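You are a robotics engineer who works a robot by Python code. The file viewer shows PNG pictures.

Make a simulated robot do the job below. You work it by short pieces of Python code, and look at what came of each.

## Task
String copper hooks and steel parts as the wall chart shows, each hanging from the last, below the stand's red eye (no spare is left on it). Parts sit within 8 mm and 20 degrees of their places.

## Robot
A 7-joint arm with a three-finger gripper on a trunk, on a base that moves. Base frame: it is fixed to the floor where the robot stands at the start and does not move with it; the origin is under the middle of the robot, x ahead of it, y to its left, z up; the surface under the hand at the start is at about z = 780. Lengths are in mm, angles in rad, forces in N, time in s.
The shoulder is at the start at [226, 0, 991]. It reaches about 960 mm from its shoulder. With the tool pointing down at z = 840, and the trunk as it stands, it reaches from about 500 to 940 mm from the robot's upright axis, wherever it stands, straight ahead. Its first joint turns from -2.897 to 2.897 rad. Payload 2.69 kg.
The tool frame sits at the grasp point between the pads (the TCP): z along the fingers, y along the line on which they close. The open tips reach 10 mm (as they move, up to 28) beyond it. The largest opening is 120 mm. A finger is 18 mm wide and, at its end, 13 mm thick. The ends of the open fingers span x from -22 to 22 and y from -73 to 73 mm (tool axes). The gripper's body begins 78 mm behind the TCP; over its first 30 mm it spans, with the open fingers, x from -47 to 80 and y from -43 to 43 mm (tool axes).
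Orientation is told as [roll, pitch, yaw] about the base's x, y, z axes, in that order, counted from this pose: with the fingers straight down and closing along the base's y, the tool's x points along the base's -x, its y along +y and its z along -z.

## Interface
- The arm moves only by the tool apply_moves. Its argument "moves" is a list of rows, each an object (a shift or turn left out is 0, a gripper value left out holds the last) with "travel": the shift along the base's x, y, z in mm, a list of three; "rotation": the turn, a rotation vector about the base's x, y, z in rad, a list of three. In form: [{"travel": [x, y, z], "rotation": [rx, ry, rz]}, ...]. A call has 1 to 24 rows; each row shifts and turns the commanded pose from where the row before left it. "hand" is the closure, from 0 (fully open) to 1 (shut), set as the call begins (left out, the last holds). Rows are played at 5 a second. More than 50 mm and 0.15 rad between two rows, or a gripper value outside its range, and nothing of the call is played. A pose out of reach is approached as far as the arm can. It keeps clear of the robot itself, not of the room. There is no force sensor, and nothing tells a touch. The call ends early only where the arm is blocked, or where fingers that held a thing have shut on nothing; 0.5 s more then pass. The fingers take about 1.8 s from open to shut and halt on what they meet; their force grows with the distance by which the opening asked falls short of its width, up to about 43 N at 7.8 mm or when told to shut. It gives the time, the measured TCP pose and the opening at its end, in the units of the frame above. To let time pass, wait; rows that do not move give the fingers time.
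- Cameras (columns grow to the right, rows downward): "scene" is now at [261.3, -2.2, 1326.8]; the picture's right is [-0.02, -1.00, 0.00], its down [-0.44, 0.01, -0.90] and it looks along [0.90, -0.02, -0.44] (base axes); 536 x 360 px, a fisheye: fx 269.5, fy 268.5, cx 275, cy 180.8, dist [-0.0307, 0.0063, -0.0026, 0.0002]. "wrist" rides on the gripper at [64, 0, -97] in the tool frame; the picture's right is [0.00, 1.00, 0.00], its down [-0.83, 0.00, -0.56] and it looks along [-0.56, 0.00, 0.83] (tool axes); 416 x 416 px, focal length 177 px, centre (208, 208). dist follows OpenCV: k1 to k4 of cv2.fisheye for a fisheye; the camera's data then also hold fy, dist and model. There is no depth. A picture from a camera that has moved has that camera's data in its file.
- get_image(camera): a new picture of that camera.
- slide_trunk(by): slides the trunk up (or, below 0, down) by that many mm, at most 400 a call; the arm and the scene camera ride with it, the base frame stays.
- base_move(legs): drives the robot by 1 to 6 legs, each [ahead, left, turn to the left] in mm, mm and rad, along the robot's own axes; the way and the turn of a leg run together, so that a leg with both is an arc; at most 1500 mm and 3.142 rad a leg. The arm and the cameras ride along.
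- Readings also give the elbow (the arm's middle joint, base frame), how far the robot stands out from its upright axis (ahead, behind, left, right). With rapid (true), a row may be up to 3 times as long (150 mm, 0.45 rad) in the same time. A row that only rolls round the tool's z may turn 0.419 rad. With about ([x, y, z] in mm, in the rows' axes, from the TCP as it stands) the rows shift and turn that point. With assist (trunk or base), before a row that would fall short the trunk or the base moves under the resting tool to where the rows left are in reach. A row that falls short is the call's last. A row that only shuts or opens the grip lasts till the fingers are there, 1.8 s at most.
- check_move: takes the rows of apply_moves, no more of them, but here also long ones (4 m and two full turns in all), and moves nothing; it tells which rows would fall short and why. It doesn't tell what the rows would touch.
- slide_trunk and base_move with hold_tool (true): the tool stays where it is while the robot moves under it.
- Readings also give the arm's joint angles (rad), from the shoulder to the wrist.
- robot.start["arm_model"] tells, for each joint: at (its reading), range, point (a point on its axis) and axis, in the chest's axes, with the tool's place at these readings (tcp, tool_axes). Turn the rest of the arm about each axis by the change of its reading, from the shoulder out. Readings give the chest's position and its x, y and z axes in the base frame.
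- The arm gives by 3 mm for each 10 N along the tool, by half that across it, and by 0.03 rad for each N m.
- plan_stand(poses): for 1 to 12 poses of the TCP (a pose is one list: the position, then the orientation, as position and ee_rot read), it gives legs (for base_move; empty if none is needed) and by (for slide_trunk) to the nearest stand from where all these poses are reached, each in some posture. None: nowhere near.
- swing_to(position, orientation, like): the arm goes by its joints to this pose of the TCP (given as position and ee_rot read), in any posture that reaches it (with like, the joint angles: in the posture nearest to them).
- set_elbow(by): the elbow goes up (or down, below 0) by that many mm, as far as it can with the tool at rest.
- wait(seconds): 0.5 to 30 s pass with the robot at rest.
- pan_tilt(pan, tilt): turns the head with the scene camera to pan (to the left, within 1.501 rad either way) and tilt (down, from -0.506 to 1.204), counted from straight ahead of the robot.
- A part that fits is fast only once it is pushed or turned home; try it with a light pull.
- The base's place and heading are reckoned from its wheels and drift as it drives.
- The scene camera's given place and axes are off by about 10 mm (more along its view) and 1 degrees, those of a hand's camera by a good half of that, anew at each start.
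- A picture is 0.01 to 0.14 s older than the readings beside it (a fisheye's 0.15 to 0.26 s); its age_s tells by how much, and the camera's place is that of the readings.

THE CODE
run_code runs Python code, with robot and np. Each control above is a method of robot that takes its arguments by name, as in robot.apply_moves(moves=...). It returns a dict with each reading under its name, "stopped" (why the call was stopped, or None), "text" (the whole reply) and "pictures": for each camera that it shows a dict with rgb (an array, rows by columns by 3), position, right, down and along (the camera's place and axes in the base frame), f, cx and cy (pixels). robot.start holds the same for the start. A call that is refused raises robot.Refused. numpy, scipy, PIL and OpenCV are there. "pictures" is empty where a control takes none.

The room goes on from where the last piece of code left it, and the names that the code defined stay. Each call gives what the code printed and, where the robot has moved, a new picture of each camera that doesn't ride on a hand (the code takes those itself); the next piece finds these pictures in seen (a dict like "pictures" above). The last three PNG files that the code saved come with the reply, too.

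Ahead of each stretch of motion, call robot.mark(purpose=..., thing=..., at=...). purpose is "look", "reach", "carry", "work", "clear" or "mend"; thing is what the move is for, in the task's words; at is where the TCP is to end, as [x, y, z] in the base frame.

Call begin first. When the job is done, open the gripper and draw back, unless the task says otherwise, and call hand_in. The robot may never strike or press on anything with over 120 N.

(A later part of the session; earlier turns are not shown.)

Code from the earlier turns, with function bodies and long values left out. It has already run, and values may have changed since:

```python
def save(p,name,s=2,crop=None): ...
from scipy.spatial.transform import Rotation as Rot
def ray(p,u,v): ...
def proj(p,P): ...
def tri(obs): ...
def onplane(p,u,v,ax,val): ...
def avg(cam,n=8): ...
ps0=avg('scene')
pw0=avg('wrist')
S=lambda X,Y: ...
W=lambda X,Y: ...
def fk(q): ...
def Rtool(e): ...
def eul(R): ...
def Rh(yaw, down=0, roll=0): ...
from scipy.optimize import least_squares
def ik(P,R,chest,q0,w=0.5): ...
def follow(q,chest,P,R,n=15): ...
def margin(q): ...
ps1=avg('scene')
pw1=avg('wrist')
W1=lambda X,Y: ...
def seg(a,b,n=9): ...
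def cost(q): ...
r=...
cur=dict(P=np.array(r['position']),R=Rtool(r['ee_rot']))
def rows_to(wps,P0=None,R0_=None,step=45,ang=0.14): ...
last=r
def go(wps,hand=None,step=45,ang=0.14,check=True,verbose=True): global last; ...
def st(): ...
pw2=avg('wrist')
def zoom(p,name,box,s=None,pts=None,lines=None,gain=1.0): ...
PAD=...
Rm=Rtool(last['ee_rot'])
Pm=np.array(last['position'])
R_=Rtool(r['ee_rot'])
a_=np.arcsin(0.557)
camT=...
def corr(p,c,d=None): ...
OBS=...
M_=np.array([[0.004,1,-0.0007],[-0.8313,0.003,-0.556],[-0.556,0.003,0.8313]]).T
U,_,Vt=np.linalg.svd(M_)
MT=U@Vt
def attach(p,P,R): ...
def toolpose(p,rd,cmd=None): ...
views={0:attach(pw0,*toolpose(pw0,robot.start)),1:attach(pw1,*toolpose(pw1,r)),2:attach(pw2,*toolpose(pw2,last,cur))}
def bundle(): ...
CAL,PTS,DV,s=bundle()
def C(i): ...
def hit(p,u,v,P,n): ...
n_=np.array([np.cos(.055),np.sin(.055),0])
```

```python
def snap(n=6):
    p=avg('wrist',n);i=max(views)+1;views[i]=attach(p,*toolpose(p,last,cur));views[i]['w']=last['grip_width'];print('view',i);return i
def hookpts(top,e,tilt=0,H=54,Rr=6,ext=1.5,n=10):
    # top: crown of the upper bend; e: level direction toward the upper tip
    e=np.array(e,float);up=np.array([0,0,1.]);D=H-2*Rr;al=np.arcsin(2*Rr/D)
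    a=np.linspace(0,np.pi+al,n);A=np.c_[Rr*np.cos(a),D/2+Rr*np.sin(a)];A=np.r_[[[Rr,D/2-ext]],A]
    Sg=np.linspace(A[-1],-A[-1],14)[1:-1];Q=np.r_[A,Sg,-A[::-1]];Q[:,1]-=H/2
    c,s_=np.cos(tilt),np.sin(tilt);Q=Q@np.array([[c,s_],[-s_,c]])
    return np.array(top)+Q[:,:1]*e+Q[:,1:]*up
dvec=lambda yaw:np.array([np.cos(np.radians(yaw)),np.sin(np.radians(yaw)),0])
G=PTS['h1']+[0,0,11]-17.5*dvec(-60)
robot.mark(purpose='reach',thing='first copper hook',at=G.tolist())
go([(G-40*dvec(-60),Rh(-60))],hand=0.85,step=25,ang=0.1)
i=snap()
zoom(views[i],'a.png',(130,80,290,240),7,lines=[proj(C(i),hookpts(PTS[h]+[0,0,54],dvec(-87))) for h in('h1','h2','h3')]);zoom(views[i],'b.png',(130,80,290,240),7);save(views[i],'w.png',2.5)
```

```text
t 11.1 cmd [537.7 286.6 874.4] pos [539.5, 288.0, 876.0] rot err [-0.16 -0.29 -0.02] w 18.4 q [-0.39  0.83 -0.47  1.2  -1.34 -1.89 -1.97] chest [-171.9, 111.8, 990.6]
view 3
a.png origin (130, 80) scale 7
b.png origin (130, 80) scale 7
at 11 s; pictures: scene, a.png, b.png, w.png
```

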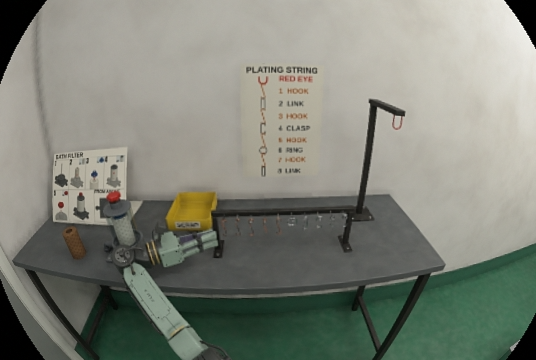

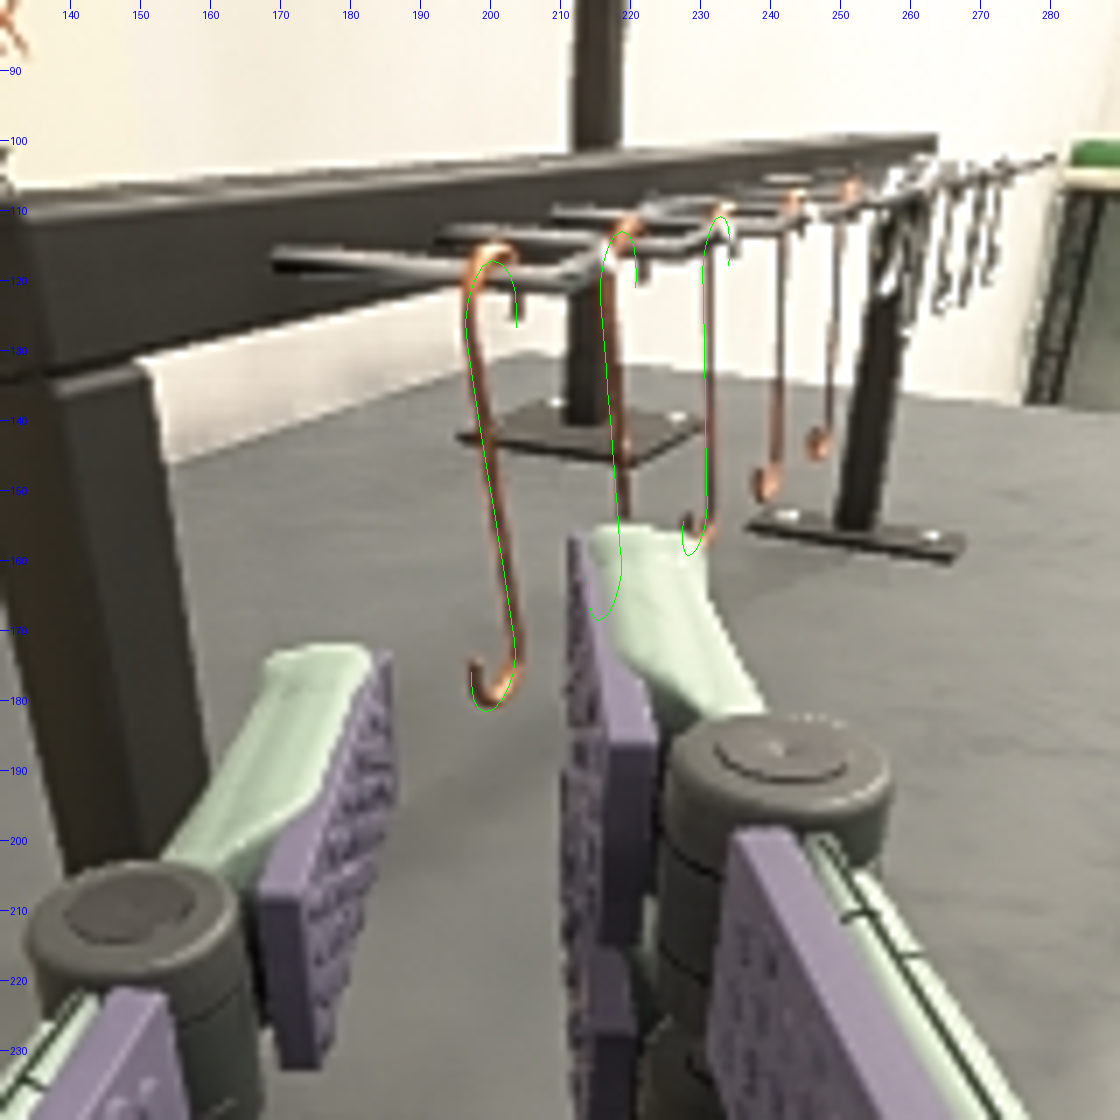

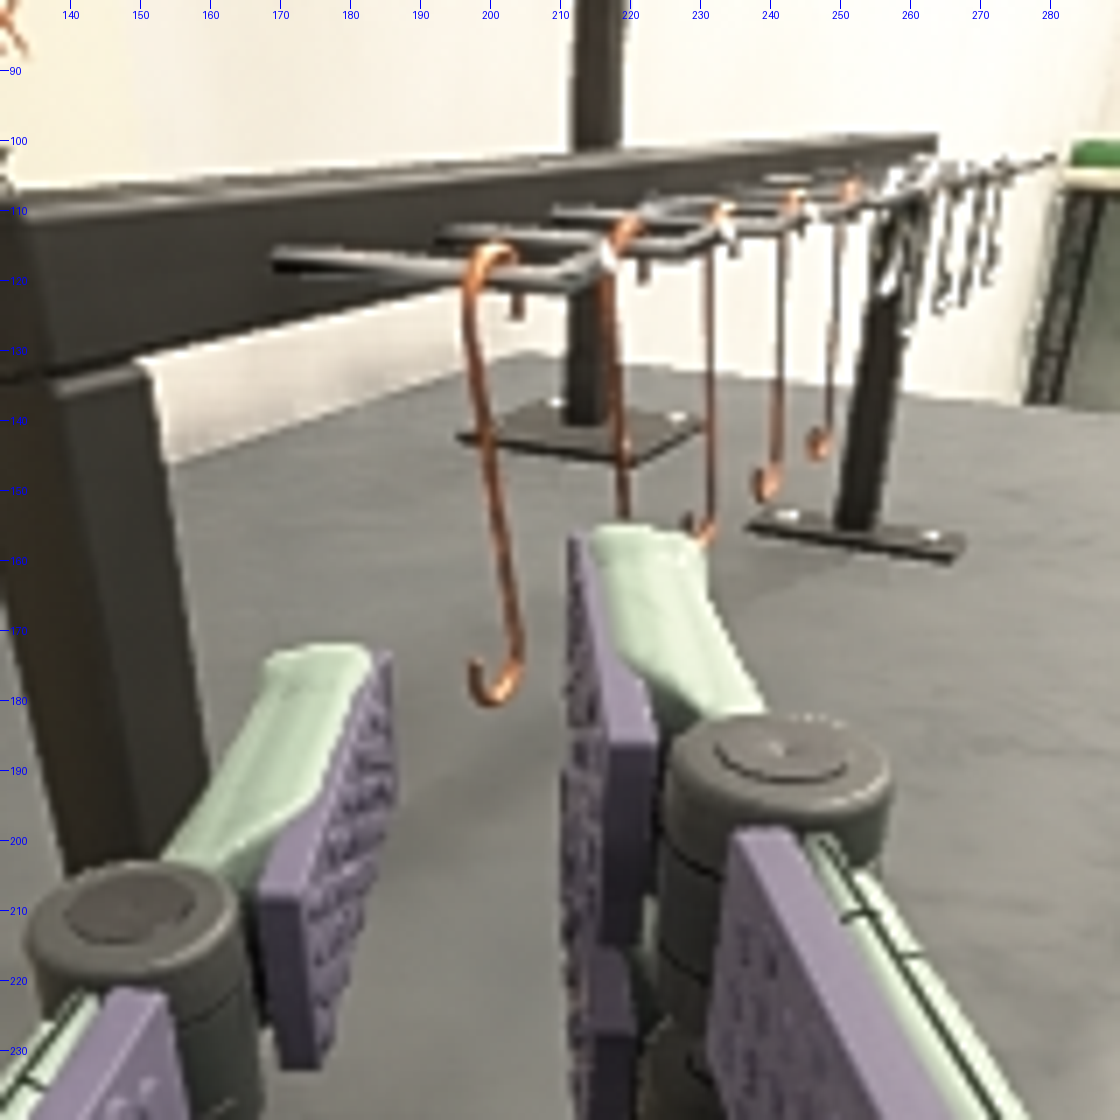

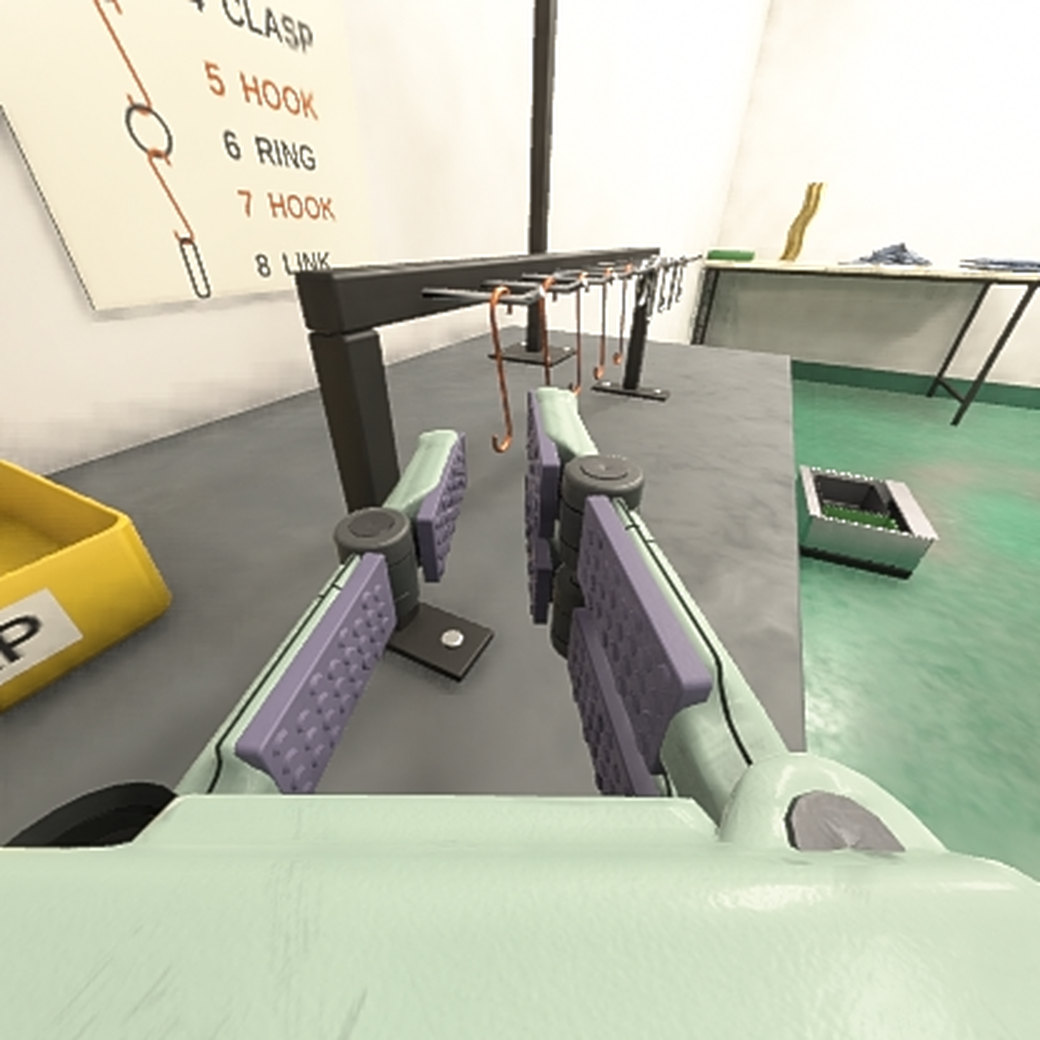

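```python
OBS+=[('Lb',3,181.0,255.2),('Rb',3,263,156.5),('Rb2',3,242.3,153.4),('h1',3,200.1,180.0),('h4',3,239.2,150.8),('h5',3,246.7,145.0),('t1',3,216.6,116.6),
('Sb1',3,209.6,137.4),('Sb1',2,251,153.5),('c1',3,200.6,115.7),('c1',2,176.2,157.0),('c2',2,203.2,151.8),('c2',3,219.5,111.7),('c3',2,225.8,146.7),('c3',3,233.4,109.4),('c4',2,244.5,142.8),('c4',3,243.6,107.7)]
CAL,PTS,DV,s=bundle()
for k,v in PTS.items():print(k,v)
def TP(i):
    # true tool pose of view i
    c=C(i);ct=corr(camT,CAL)
    R=np.array([c['right'],c['down'],c['along']]).T@np.array([ct['right'],ct['down'],ct['along']])
    return c['position']-R@ct['position'],R
def intool(i,X):
    P,R=TP(i);return (np.array(X)-P)@R
print(intool(3,PTS['h1']),intool(3,PTS['c1']),DV[3])
h=intool(3,PTS['h1']);hc=intool(3,PTS['c1'])
G=cur['P']+cur['R']@np.array([h[0]+11,(h[1]+hc[1])/2,h[2]-17.5]);print(G)
go([(G,Rh(-60))],step=12)
i=snap()
zoom(views[i],'a.png',(130,80,290,240),7,lines=[proj(C(i),hookpts(PTS[h],dvec(-87))) for h in('c1','c2','c3')])
```

```text
cam [ 5.864  2.632  3.379  0.003  0.01  -0.01 ] sd [0.337 0.532 0.983 0.002 0.002 0.002] pad [ 8.734 45.972  9.677 27.446  0.087 -0.122  1.865  2.062] rms 0.51 max 1.9 2
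Lb [573.308 267.232 787.114]
Rb [ 593.93  -135.585  784.987]
Rb2 [ 653.416 -134.109  784.636]
Sb1 [733.307 -78.659 829.238]
c1 [566.774 235.705 918.102]
c2 [568.981 198.349 918.087]
c3 [570.922 160.709 917.946]
c4 [572.608 124.239 917.782]
h1 [566.295 237.503 864.416]
h2 [568.035 199.917 864.58 ]
h3 [570.202 161.295 863.655]
h4 [572.327 123.065 863.903]
h5 [574.602  84.869 863.676]
t1 [552.63  236.106 918.513]
t2 [555.531 198.013 917.976]
t3 [557.414 160.348 917.943]
t4 [559.638 122.398 917.747]
t5 [560.952  84.69  917.795]
[-10.373   0.611  57.137] [43.307  0.984 59.133] [-0.094  0.195 -0.465 -0.001 -0.     0.   ]
[556.85  251.85  875.064]
t 12.2 cmd [556.8 251.9 875.1] pos [555.2, 251.7, 875.7] rot err [-0.05 -0.15  0.09] w 18.4 q [-0.36  0.79 -0.39  1.25 -1.37 -1.79 -2.  ] chest [-172.3, 112.4, 992.1]
view 4
a.png origin (130, 80) scale 7
at 12 s; pictures: scene, a.png
```

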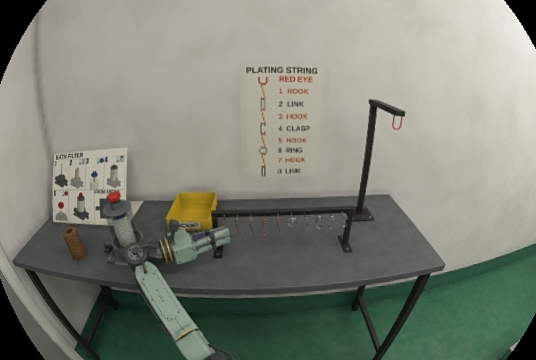

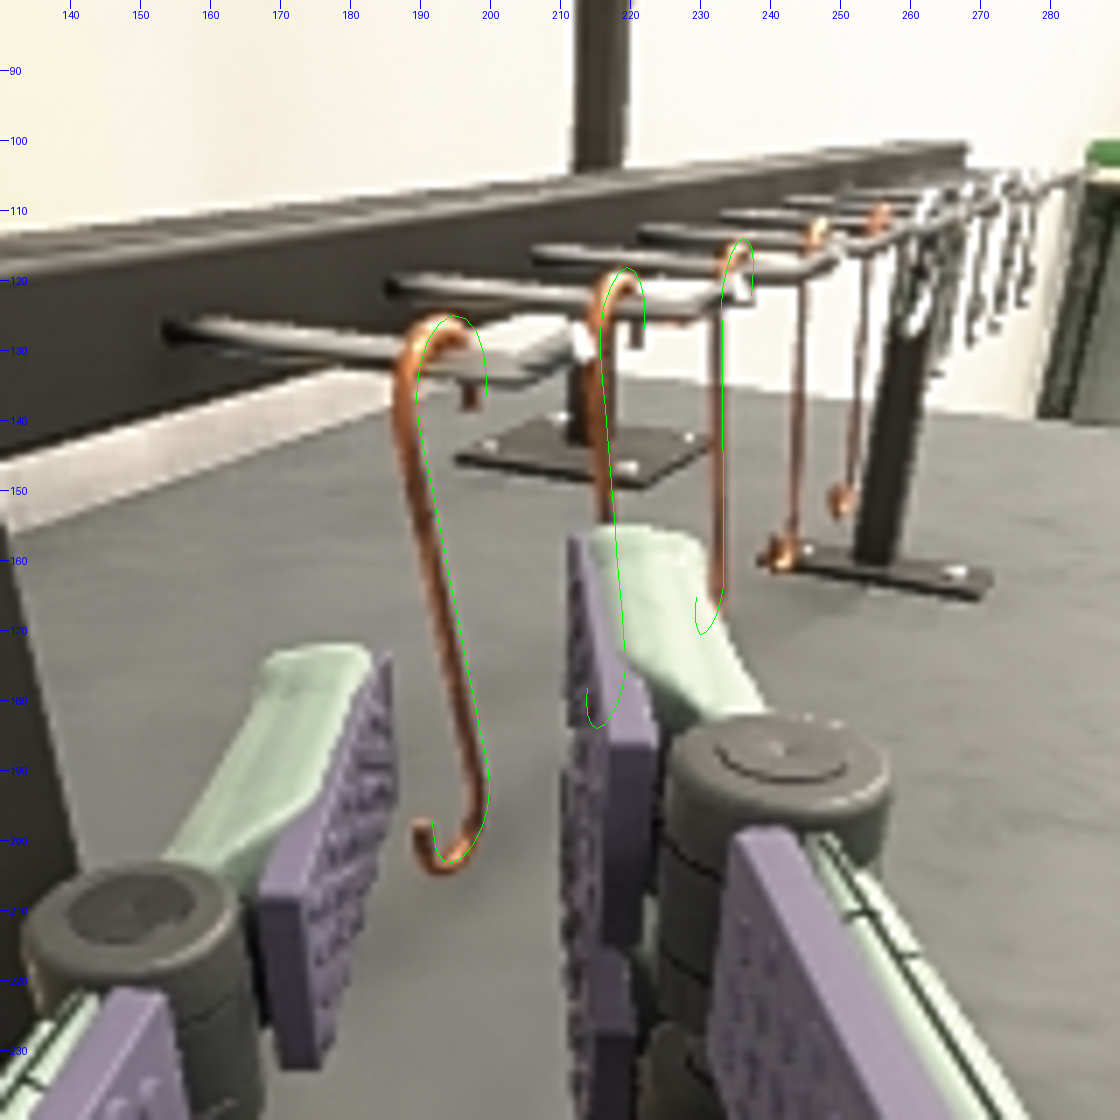

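```python
RD={2:dict(position=[469.9,270.9,920.7]),3:dict(position=[539.5,288.0,876.0]),4:dict(position=[555.2,251.7,875.7])}
for k in RD:
    v=views[k];pc=v['raw']['position']-v['R']@camT['position'];print(k,pc,RD[k]['position'])
    views[k]=attach(v['raw'],(pc+RD[k]['position'])/2*0.8+0.2*v['P'],v['R'])
def toolpose(p,rd,cmd=None):
    Rc=np.array([p['right'],p['down'],p['along']]).T@MT.T
    R=Rot.from_matrix([Rc,Rtool(rd['ee_rot'])]).mean().as_matrix()
    P=np.mean([p['position']-R@camT['position'],np.array(rd['position'])],0)
    return (0.88*P+0.12*cmd['P'] if cmd else P),R
OBS=[o for o in OBS if o[0]!='Sb1']
OBS+=[('Sb1',2,251,153.5),('Sb1',4,200,143.5),('Sb2',2,267.3,158.4),('Sb2',4,219.7,146.7),('Rb',4,266.4,161.6),('h1',4,193.8,203.4),('c1',4,193.0,126.5),('c2',4,218.6,119.6),('c3',4,235.5,115.2),('c4',4,247,112),('h5',4,250,153.5),('h4',4,241.7,160.9),('t1',4,213.2,129)]
CAL,PTS,DV,s=bundle();print(DV)
h=intool(4,PTS['h1']);hc=intool(4,PTS['c1']);print(h,hc)
G=cur['P']+cur['R']@np.array([0,0.8*(h[1]+hc[1])/2,0])
go([(G,Rh(-60))],hand=1.0)
i=snap()
zoom(views[i],'a.png',(130,80,290,240),7)
```

```text
2 [469.283 269.867 920.417] [469.9, 270.9, 920.7]
3 [538.322 287.555 874.978] [539.5, 288.0, 876.0]
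4 [554.338 251.895 876.281] [555.2, 251.7, 875.7]
cam [ 5.902  2.68   3.314  0.003  0.01  -0.01 ] sd [0.331 0.52  0.959 0.002 0.002 0.002] pad [ 8.737 46.008  9.665 27.45   0.111 -0.112  1.858  2.059] rms 0.54 max 2.9 2
{0: array([-6.564,  2.838,  0.091, -0.   , -0.   ,  0.001]), 1: array([ 0.045, -0.114, -0.054,  0.001, -0.   , -0.001]), 2: array([ 0.109, -0.143,  0.116,  0.   ,  0.001, -0.   ]), 3: array([-0.028,  0.131, -1.045, -0.001, -0.   , -0.001]), 4: array([-0.048,  0.071,  0.397, -0.   ,  0.   ,  0.003])}
[-12.238  -3.109  18.835] [41.583 -2.401 20.518]
t 13.0 cmd [558.8 253.  875.1] pos [557.9, 253.7, 874.5] rot err [-0.08 -0.2   0.21] w 1.9 q [-0.36  0.8  -0.39  1.24 -1.37 -1.79 -1.99] chest [-172.3, 112.4, 992.1]
view 5
a.png origin (130, 80) scale 7
at 13 s; pictures: scene, a.png
```

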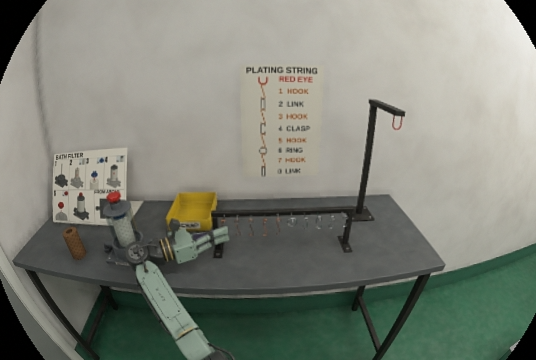

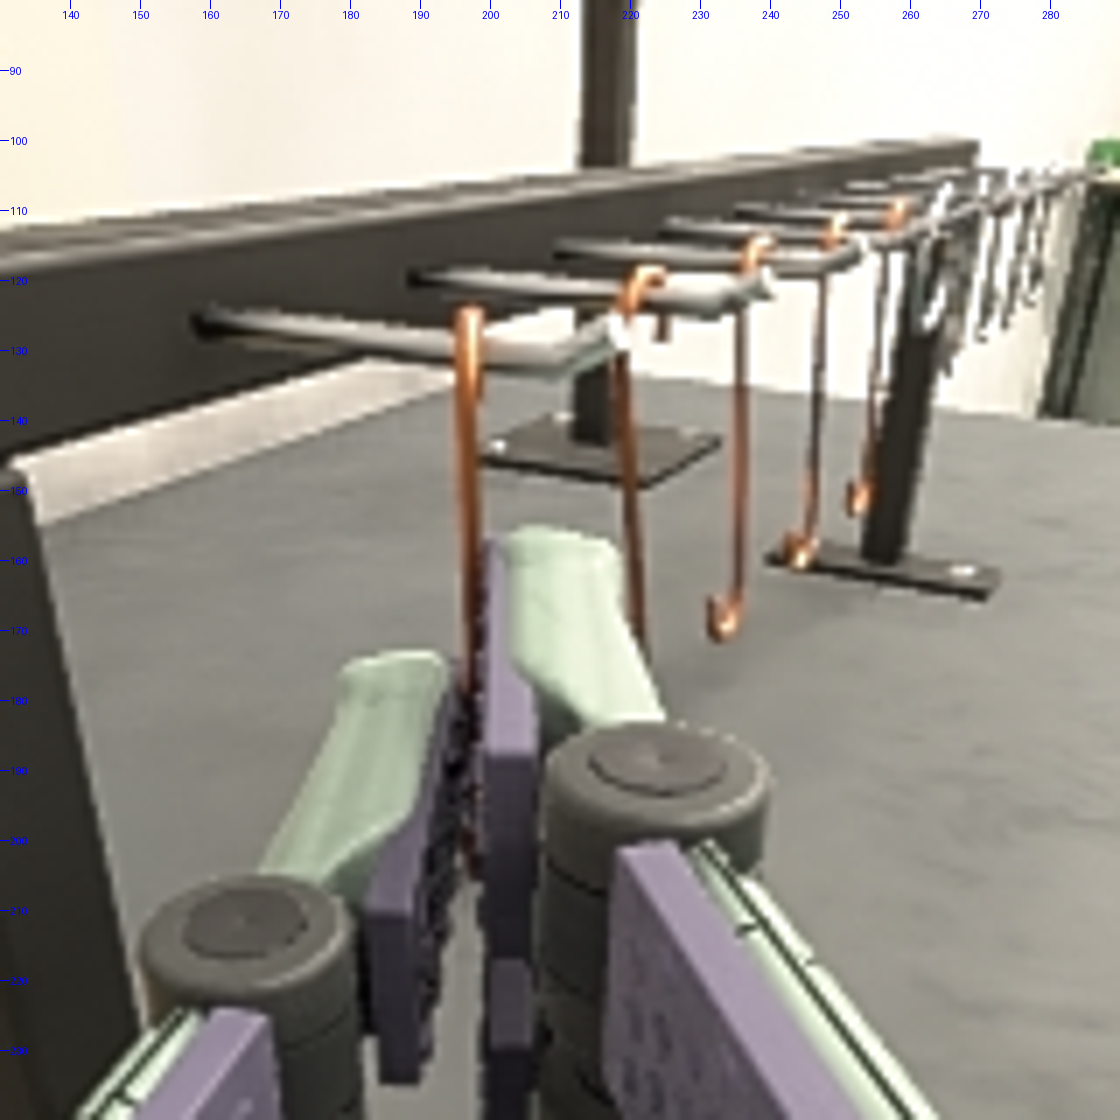

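```python
chest=np.array([-171.8,112.4,991.5]);qn=np.array(last['joint angles'])
peg=dvec(3.1)
L1=cur['P']+[0,0.5,8];L2=L1-45*peg
qa,e=follow(qn,chest,L2,Rh(-60),4)
for P,yaw in (([560,-180,1110],3),([590,-250,1110],3),([640,-250,1110],3),([640,-250,980],3),([640,-250,850],3),([550,8,885],3),([550,46,885],3),([550,-70,885],3),([490,8,885],3)):
    for q3 in (-0.7,-0.3,0.1,0.5):
        def f(q):
            p,r_,_=fk(q); return np.r_[p+chest-P,300*Rot.from_matrix(r_@Rh(yaw).T).as_rotvec(),100*(q[2]-q3)]
        q=least_squares(f,[0.6,0.9,q3,1.5,-2.3,0.9,-0.8]).x
        sg=seg(qa,q)
        print(P,q.round(2),np.round(sg[:3]),sg[3][[1,2,4,6]].round().tolist() if P[2]>1100 else '')
```

```text
[560, -180, 1110] [ 1.19  1.09 -0.7   1.76 -2.16  0.85  0.04] [681. 214.   0.] [[570.0, 184.0, 986.0], [596.0, 129.0, 1086.0], [600.0, 64.0, 1215.0], [604.0, -9.0, 1210.0]]
[560, -180, 1110] [ 0.89  0.95 -0.3   1.76 -2.28  1.09 -0.17] [665. 204.   0.] [[572.0, 189.0, 980.0], [601.0, 137.0, 1073.0], [613.0, 68.0, 1196.0], [615.0, -15.0, 1197.0]]
[560, -180, 1110] [ 0.58  0.93  0.1   1.76 -2.42  1.27 -0.36] [676. 212.   0.] [[573.0, 194.0, 982.0], [602.0, 144.0, 1077.0], [617.0, 74.0, 1201.0], [620.0, -18.0, 1201.0]]
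[560, -180, 1110] [ 0.27  1.01  0.5   1.76 -2.59  1.43 -0.58] [712. 232.   0.] [[572.0, 197.0, 992.0], [600.0, 149.0, 1095.0], [612.0, 74.0, 1227.0], [619.0, -27.0, 1222.0]]
[590, -250, 1110] [ 1.18  1.19 -0.7   1.48 -1.93  0.76 -0.2 ] [722. 207.   0.] [[579.0, 184.0, 976.0], [618.0, 123.0, 1066.0], [648.0, 28.0, 1190.0], [652.0, -75.0, 1198.0]]
[590, -250, 1110] [ 0.93  1.07 -0.3   1.48 -2.12  0.99 -0.35] [711. 199.   0.] [[580.0, 185.0, 972.0], [621.0, 125.0, 1058.0], [656.0, 28.0, 1175.0], [659.0, -82.0, 1185.0]]
[590, -250, 1110] [ 0.65  1.04  0.1   1.48 -2.31  1.18 -0.51] [720. 205.   0.] [[581.0, 187.0, 975.0], [621.0, 128.0, 1064.0], [658.0, 29.0, 1181.0], [663.0, -87.0, 1188.0]]
[590, -250, 1110] [ 0.38  1.11  0.5   1.48 -2.53  1.35 -0.7 ] [747. 221.   0.] [[580.0, 187.0, 986.0], [619.0, 128.0, 1083.0], [653.0, 24.0, 1207.0], [661.0, -100.0, 1207.0]]
[640, -250, 1110] [ 1.07  1.26 -0.7   1.29 -1.9   0.69 -0.28] [722. 202.   0.] [[582.0, 191.0, 972.0], [627.0, 136.0, 1058.0], [676.0, 44.0, 1177.0], [694.0, -67.0, 1188.0]]
[640, -250, 1110] [ 0.85  1.14 -0.3   1.29 -2.12  0.91 -0.42] [711. 193.   0.] [[583.0, 190.0, 970.0], [629.0, 134.0, 1052.0], [681.0, 37.0, 1165.0], [699.0, -78.0, 1178.0]]
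[640, -250, 1110] [ 0.6   1.12  0.1   1.29 -2.33  1.08 -0.58] [717. 196.   0.] [[583.0, 189.0, 973.0], [629.0, 132.0, 1058.0], [681.0, 32.0, 1172.0], [700.0, -89.0, 1181.0]]
[640, -250, 1110] [ 0.37  1.19  0.5   1.29 -2.56  1.23 -0.77] [738. 206.   0.] [[582.0, 187.0, 983.0], [626.0, 127.0, 1076.0], [676.0, 19.0, 1196.0], [697.0, -107.0, 1198.0]]
[640, -250, 980] [ 1.08  1.   -0.7   1.35 -1.89  0.61 -0.48] [675. 194.   0.] 
[640, -250, 980] [ 0.85  0.9  -0.3   1.35 -2.06  0.81 -0.61] [666. 186.   0.] 
[640, -250, 980] [ 0.6   0.88  0.1   1.35 -2.22  0.97 -0.74] [672. 189.   0.] 
[640, -250, 980] [ 0.36  0.94  0.5   1.35 -2.39  1.12 -0.9 ] [693. 202.   0.] 
[640, -250, 850] [ 1.07  0.81 -0.7   1.26 -1.69  0.52 -0.87] [648. 177.   0.] 
[640, -250, 850] [ 0.85  0.73 -0.3   1.26 -1.87  0.69 -0.93] [644. 173.   0.] 
[640, -250, 850] [ 0.61  0.71  0.1   1.26 -2.03  0.84 -1.02] [651. 177.   0.] 
[640, -250, 850] [ 0.37  0.76  0.5   1.26 -2.19  0.98 -1.13] [669. 189.   0.] 
[550, 8, 885] [ 0.91  0.33 -0.7   2.11 -2.73  0.77 -0.09] [456. 184.   0.] 
[550, 8, 885] [ 0.56  0.27 -0.3   2.11 -2.69  0.82 -0.23] [447. 181.   0.] 
[550, 8, 885] [ 0.2   0.26  0.1   2.11 -2.67  0.86 -0.35] [449. 182.   0.] 
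[550, 8, 885] [-0.15  0.29  0.5   2.11 -2.65  0.91 -0.46] [455. 186.   0.] 
[550, 46, 885] [ 0.83  0.3  -0.7   2.14 -2.86  0.78 -0.01] [454. 186.   0.] 
[550, 46, 885] [ 0.47  0.25 -0.3   2.14 -2.82  0.81 -0.15] [441. 184.   0.] 
[550, 46, 885] [ 0.11  0.24  0.1   2.14 -2.79  0.84 -0.26] [438. 185.   0.] 
[550, 46, 885] [-0.25  0.27  0.5   2.14 -2.77  0.88 -0.38] [440. 187.   0.] 
[550, -70, 885] [ 1.06  0.4  -0.7   2.01 -2.47  0.75 -0.24] [495. 183.   0.] 
[550, -70, 885] [ 0.73  0.34 -0.3   2.01 -2.45  0.84 -0.39] [489. 178.   0.] 
[550, -70, 885] [ 0.38  0.33  0.1   2.01 -2.45  0.91 -0.51] [495. 181.   0.] 
[550, -70, 885] [ 0.04  0.36  0.5   2.01 -2.46  0.99 -0.62] [508. 187.   0.] 
[490, 8, 885] [ 1.    0.17 -0.7   2.29 -2.66  0.86 -0.21] [434. 172.   0.] 
[490, 8, 885] [ 0.63  0.14 -0.3   2.29 -2.64  0.89 -0.29] [439. 176.   0.] 
[490, 8, 885] [ 0.25  0.13  0.1   2.29 -2.63  0.92 -0.34] [443. 179.   0.] 
[490, 8, 885] [-0.13  0.15  0.5   2.29 -2.62  0.94 -0.4 ] [444. 179.   0.]
at 13 s; pictures: none, as the robot has not moved
```

```python
def ikq3(P,R,q3,seed):
    def f(q):
        p,r_,_=fk(q); return np.r_[p+chest-P,300*Rot.from_matrix(r_@R.T).as_rotvec(),100*(q[2]-q3)]
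    return least_squares(f,seed).x
def swing(P,R,q):
    global last
    try: last=robot.swing_to(position=list(map(float,P)),orientation=eul(R).tolist(),like=list(map(float,q)))
    except robot.Refused as ex: print('refused',ex);return False
    if last['stopped']: print(last['text']);cur['P']=np.array(last['position']);cur['R']=Rtool(last['ee_rot']);return False
    cur['P']=np.array(P,float);cur['R']=R;st();return True
L3=np.array([480,205,960.]);R3=Rh(-42,-12)
PA=np.array([545,-175,1110.]);qA=ikq3(PA,Rh(3),-0.6,[1.1,1.1,-.6,1.8,-2.2,.9,0])
q_,e=follow(qa,chest,L3,R3,4);print(q_,seg(q_,qA))
robot.mark(purpose='carry',thing='first copper hook',at=[635,-253,1110])
if go([(L1,Rh(-60),4),(L1-22*peg,Rh(-60),8),(L2,Rh(-60),25),(L3,R3)]):
    i=snap();zoom(views[i],'a.png',(130,80,290,240),5)
    if swing(PA,Rh(3),qA):
        i=snap();save(views[i],'w.png',2.5)
```

```text
[-0.152  0.465 -0.509  1.956 -1.41  -1.423 -2.333] (np.float64(583.4725486848668), np.float64(195.3521075687764), np.float64(0.0), array([[ 480.004,  205.006,  960.   ],
       [ 502.346,  162.927, 1052.654],
       [ 509.833,  133.81 , 1130.249],
       [ 514.641,  115.349, 1184.618],
       [ 525.621,   97.957, 1211.665],
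       [ 544.257,   68.283, 1211.806],
       [ 563.323,   14.533, 1189.594],
       [ 568.865,  -68.264, 1152.631],
       [ 545.   , -175.   , 1110.   ]]), 2.490200836049565)
t 15.5 cmd [480. 205. 960.] pos [479.1, 205.2, 959.4] rot err [0.   0.28 0.07] w 1.9 q [-0.22  0.45 -0.43  1.96 -1.43 -1.4  -2.34] chest [-172.3, 113.3, 990.5]
view 6
a.png origin (130, 80) scale 5
refused it found no way there; nothing moved
at 15 s; pictures: scene, a.png
```

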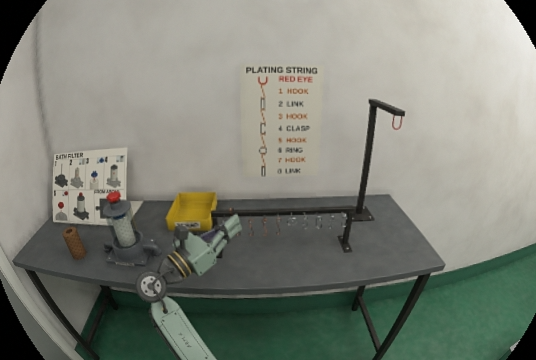

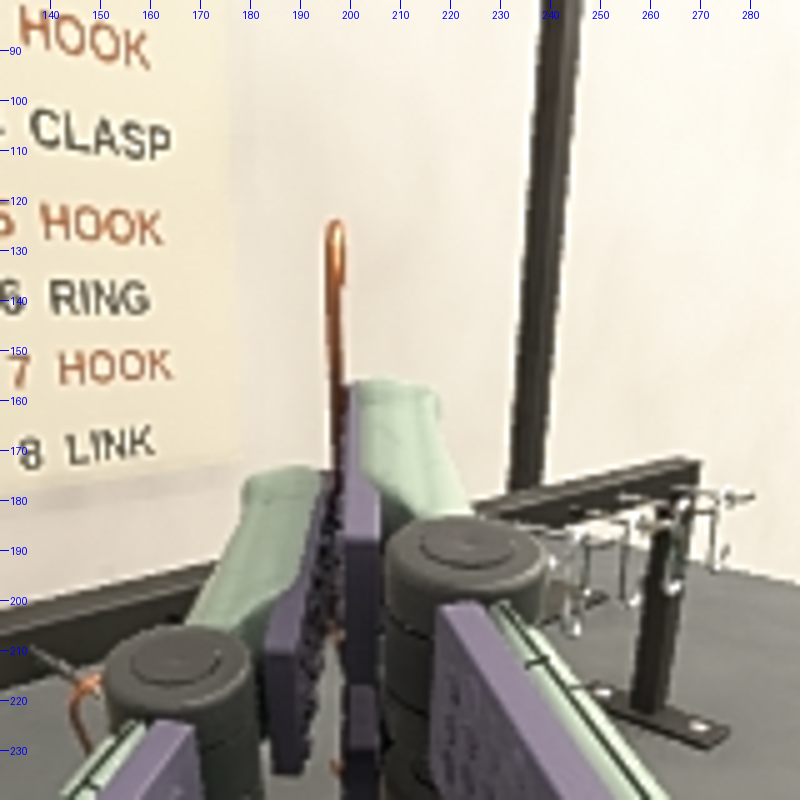

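```python
def via_sing(P,q3):
    def f(q):
        p,r_,_=fk(q); return np.r_[p+chest-P,100*(q[2]-q3),100*q[5],100*r_[2,1],100*(q[4]+1.7)]
    q=least_squares(f,[0.5,0.5,q3,2,-1.7,0,-1.2]).x
    return q,fk(q)[1]
for Pv in ([510,30,1060],[520,0,1100]):
  for q3 in (-0.3,-0.6,-0.9,-1.2,-1.5):
    q,Rv=via_sing(np.array(Pv),q3)
    t=robot.check_move(moves=rows_to([(Pv,Rv),(PA,Rh(3)),([640,-250,1110],Rh(3)),([640,-250,1110],Rh(25))],ang=3,step=900))['text']
    print(Pv,q.round(2),Rv[:,2],t[:90])
```

```text
[510, 30, 1060] [ 0.44  0.33 -0.3   2.05 -1.7  -0.   -1.31] [ 0.703 -0.039  0.71 ] every row is in reach
[510, 30, 1060] [ 0.73  0.38 -0.6   2.05 -1.7   0.   -1.15] [0.714 0.032 0.699] every row is in reach
[510, 30, 1060] [ 1.02  0.5  -0.9   2.05 -1.7  -0.   -0.92] [0.732 0.134 0.668] every row is in reach
[510, 30, 1060] [ 1.31  0.8  -1.2   2.05 -1.7   0.   -0.52] [0.772 0.316 0.552] every row is in reach
[510, 30, 1060] [ 1.89 -2.5  -1.5   2.05 -1.7   0.   -3.87] [ 0.77  -0.492 -0.406] would fall short: row 3, 4 (row 3: joint 7 at its end (1 is at the shoulder); short by 32.
[520, 0, 1100] [ 0.48  0.44 -0.3   1.99 -1.7   0.   -1.25] [ 0.668 -0.046  0.743] every row is in reach
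[520, 0, 1100] [ 0.78  0.51 -0.6   1.99 -1.7   0.   -1.03] [0.689 0.046 0.724] every row is in reach
[520, 0, 1100] [ 1.07  0.66 -0.9   1.99 -1.7   0.   -0.74] [0.722 0.171 0.67 ] every row is in reach
[520, 0, 1100] [ 1.35  1.04 -1.2   1.99 -1.7  -0.   -0.27] [0.791 0.362 0.493] every row is in reach
[520, 0, 1100] [ 1.94 -2.62 -1.5   1.99 -1.7   0.   -4.01] [ 0.794 -0.471 -0.385] would fall short: row 3, 4 (row 3: joint 7 at its end (1 is at the shoulder); short by 33.
at 15 s; pictures: scene
```

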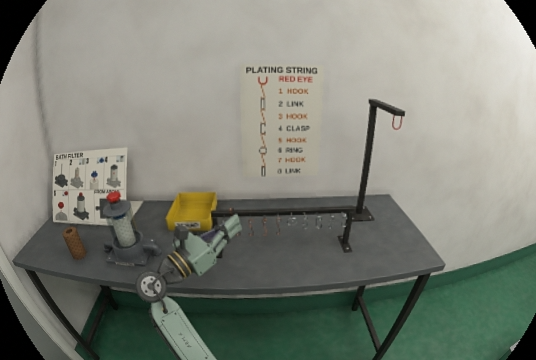

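```python
Pv=np.array([512,20,1050.]);okp=[]
for pit in (-42,-36,-30,-24,-18):
    t=robot.check_move(moves=rows_to([(Pv,Rh(-3,pit)),(PA,Rh(3))])+rows_to([([640,-250,1110],Rh(3)),([640,-250,1110],Rh(25))],P0=PA,R0_=Rh(3),ang=3,step=900))['text']
    print(pit,t[:80])
    if 'every row' in t: okp.append(pit)
pit=-36 if -36 in okp else -42
if pit in okp and go([(Pv,Rh(-3,pit)),(PA,Rh(3))]):
    i=snap();save(views[i],'w.png',2.5)
```

```text
-42 every row is in reach
-36 every row is in reach
-30 every row is in reach
-24 every row is in reach
-18 every row is in reach
t 18.2 cmd [ 545. -175. 1110.] pos [546.7, -174.9, 1111.8] rot err [-0.25  0.11  0.24] w 1.9 q [ 1.41  1.29 -0.99  1.81  1.05 -0.64 -2.87] chest [-172.3, 113.3, 990.7]
view 7
at 18 s; pictures: scene, w.png
```

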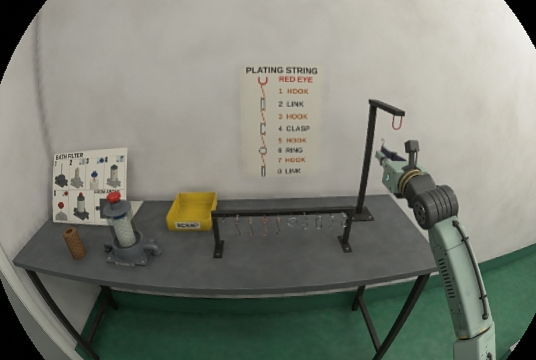

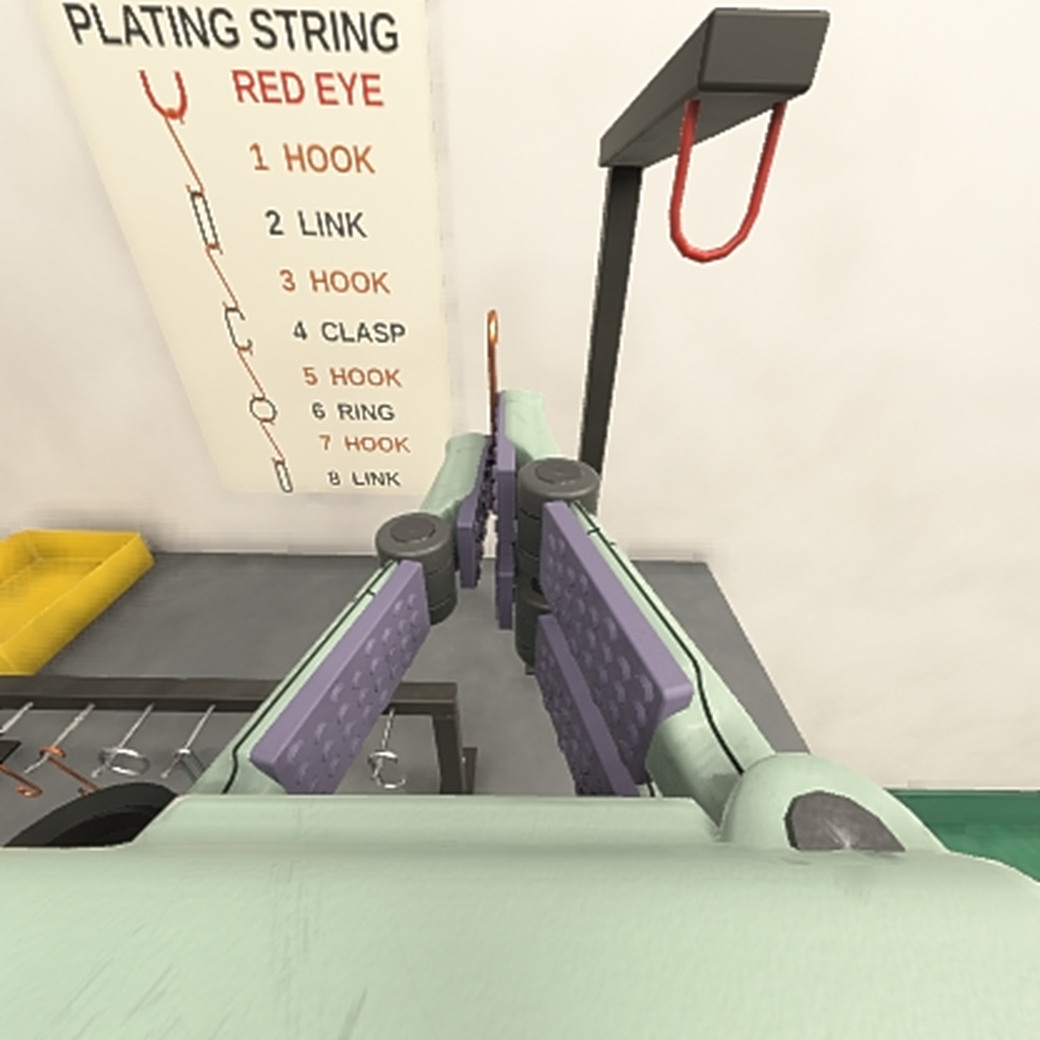

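```python
print(onplane(C(7),281.5,102.6,0,655),tri([(C(7),281.5,102.6),(ps0,340+497/7,100+495/7),(ps1,1190/3,386/3)]))
e=onplane(C(7),281.5,102.6,0,655)
PB=e-60*dvec(3)-[0,0,29]
print(robot.check_move(moves=rows_to([(PB,Rh(3)),(PB+40*dvec(3),Rh(3))]))['text'])
if go([(PB,Rh(3))],step=25):
    i=snap();zoom(views[7],'a.png',(230,0,340,115),9);zoom(views[i],'b.png',(140,0,270,170),6);save(views[i],'w.png',2.5)
```

```text
[ 655.    -246.694 1163.047] (array([ 625.816, -236.684, 1161.423]), [3.1, 2.0, 4.1])
every row is in reach
t 21.4 cmd [ 595.1 -249.8 1134. ] pos [592.5, -247.5, 1137.3] rot err [-0.1  -0.03 -0.04] w 1.9 q [ 1.46  1.94 -1.61  1.44  0.19  0.08 -1.39] chest [-172.4, 113.2, 990.3]
view 8
a.png origin (230, 0) scale 9
b.png origin (140, 0) scale 6
at 21 s; pictures: scene, a.png, b.png, w.png
```

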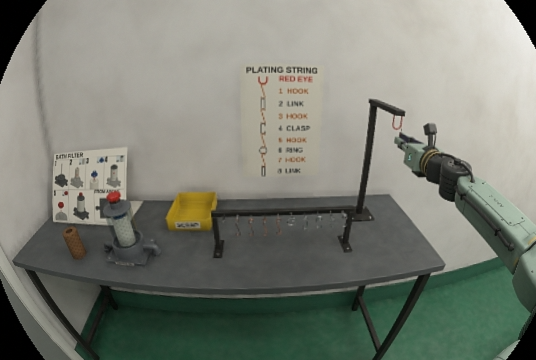

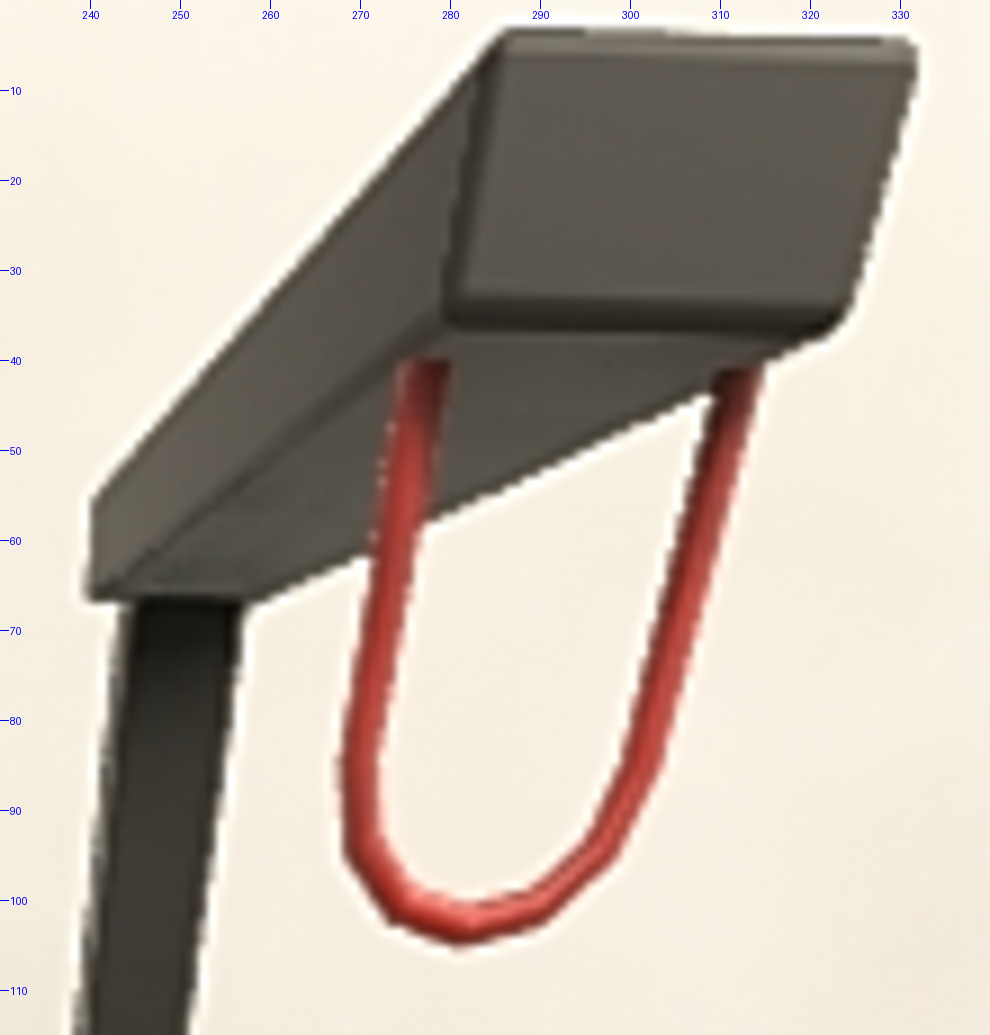

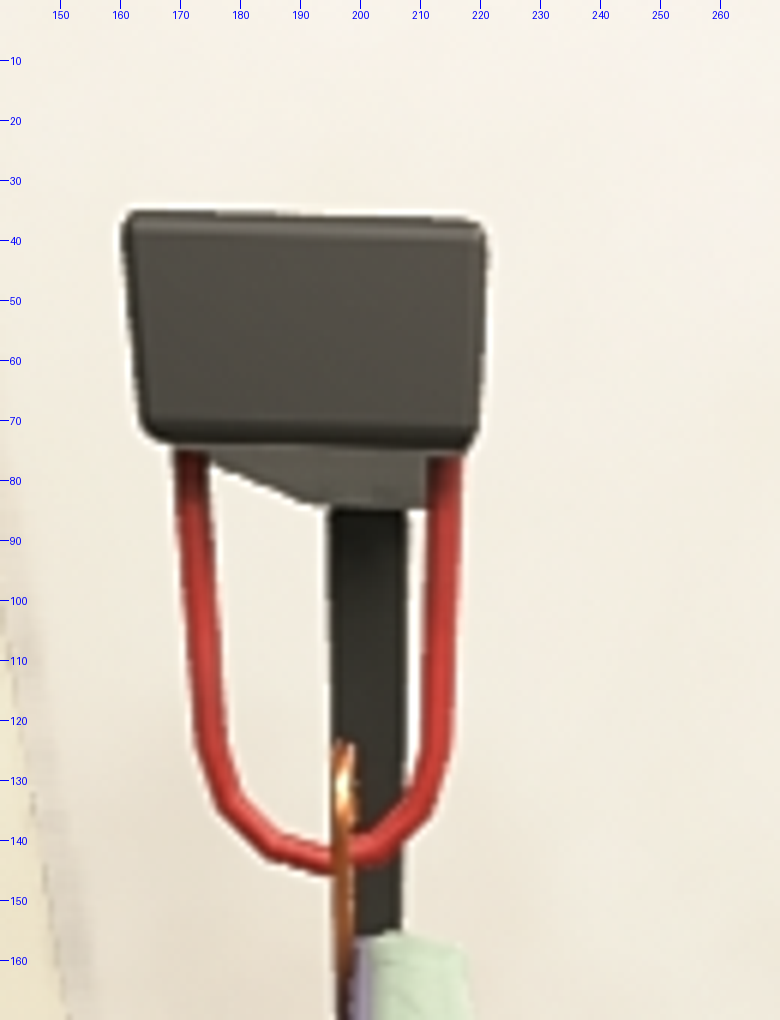

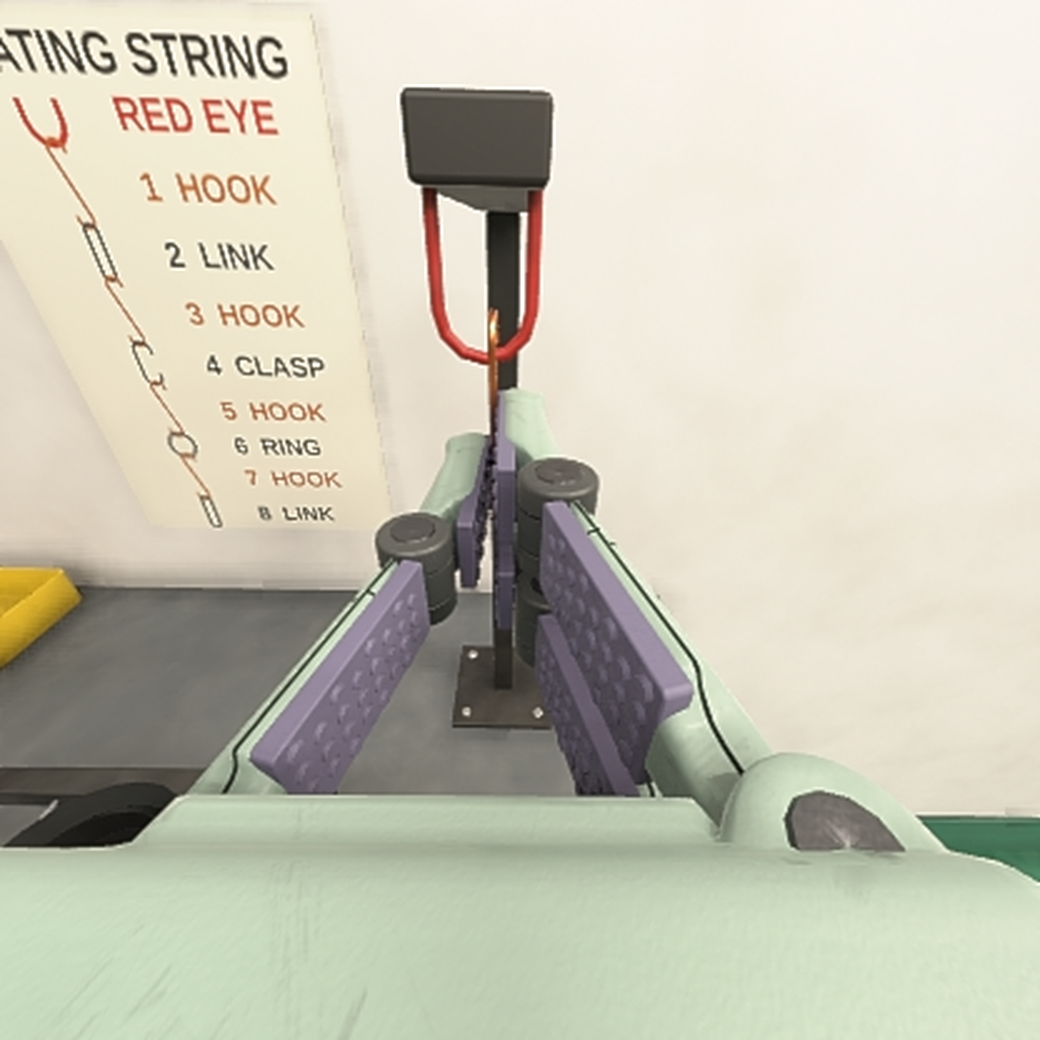

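```python
p=avg('wrist',6);print(p['position'],views[8]['raw']['position'],p['position']-views[8]['R']@camT['position'],np.abs(p['rgb'].astype(float)-views[8]['rgb']).max())
OBS+=[('eye',7,281.6,102.7),('eye',8,194.3,143.5),('eL',7,277.1,40),('eL',8,171.6,75.2),('eR',7,312,40.8),('eR',8,214.2,76),('Sb1',8,189,261.8),('Sb2',8,186.4,284.6)]
CAL,PTS,DV,s=bundle();print(DV[7],DV[8])
for k in('eye','eL','eR','Sb1','Sb2'):print(k,PTS[k],intool(8,PTS[k]))
CT=corr(camT,CAL)
for v in (125.2,137.5): print(onplane(CT,197,v,2,20),onplane(CT,197,v,2,26))
zoom(avg('scene'),'a.png',(370,95,450,165),10);zoom(p,'b.png',(140,60,270,170),6)
```

```text
[ 497.7 -251.  1201. ] [ 497.7 -251.  1201. ] [ 594.629 -246.116 1137.079] 10.0
cam [ 5.926  2.698  3.214  0.003  0.01  -0.01 ] sd [0.306 0.514 0.927 0.002 0.002 0.002] pad [ 8.743 46.03   9.625 27.418  0.139 -0.101  1.869  2.058] rms 0.51 max 2.9 2
[-0.221 -0.181 -0.107  0.     0.    -0.   ] [0.138 0.157 0.071 0.    0.    0.   ]
eye [ 635.486 -241.414 1163.522] [26.635 -3.359 41.865]
eL [ 636.157 -228.016 1204.307] [ 67.445 -16.625  43.255]
eR [ 637.932 -254.758 1204.474] [67.56  10.174 43.641]
Sb1 [ 834.65  -194.837  786.108] [-350.835  -40.288  242.936]
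Sb2 [ 762.23  -198.433  786.424] [-350.472  -40.452  170.427]
[42.462  0.036 20.   ] [41.553 -0.27  26.   ]
[35.468 -0.079 20.   ] [34.197 -0.391 26.   ]
a.png origin (370, 95) scale 10
b.png origin (140, 60) scale 6
at 21 s; pictures: a.png, b.png
```

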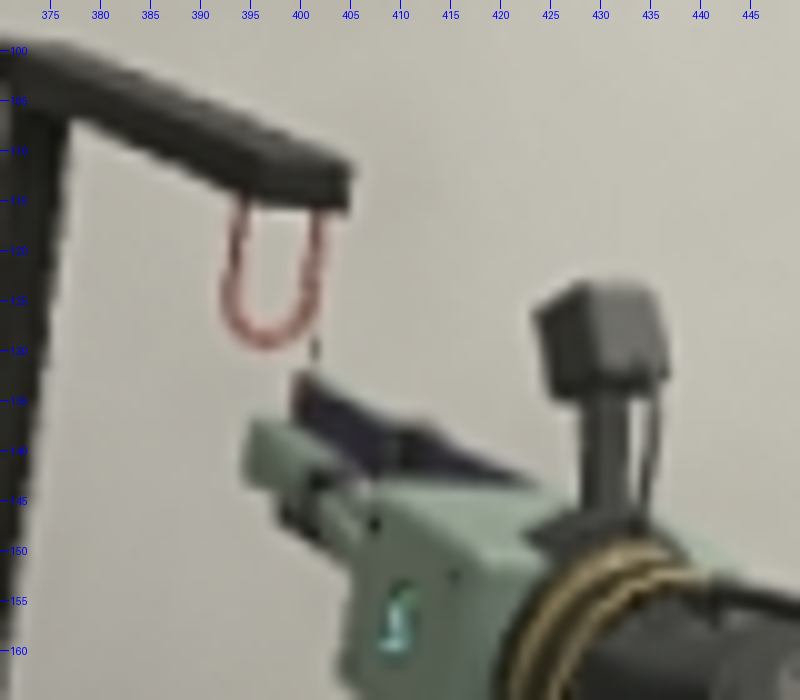

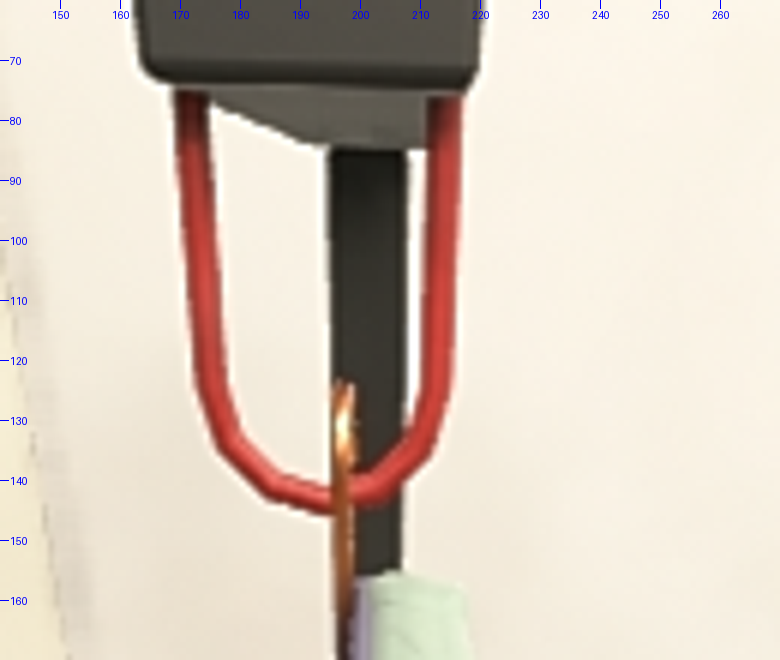

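```python
def tmove(d,**k): return go([(cur['P']+cur['R']@np.array(d,float),cur['R'])],**k)
robot.mark(purpose='carry',thing='first copper hook',at=[616,-242,1124])
tmove([-0.3,-4.5,21.5],step=6)
i=snap();zoom(views[i],'b.png',(140,60,270,190),7,pts=proj(C(i),[PTS[k] for k in('eye','eL','eR')]));print(intool(i,PTS['eye']))
zoom(avg('scene'),'a.png',(370,95,450,165),10)
```

```text
t 22.6 cmd [ 616.3 -244.2 1133.7] pos [613.0, -241.3, 1134.5] rot err [-0.03 -0.03 -0.22] w 1.9 q [ 1.4   1.93 -1.62  1.39  0.18  0.07 -1.39] chest [-172.5, 113.2, 990.3]
view 9
b.png origin (140, 60) scale 7
[29.123  0.99  21.504]
a.png origin (370, 95) scale 10
at 23 s; pictures: scene, b.png, a.png
```

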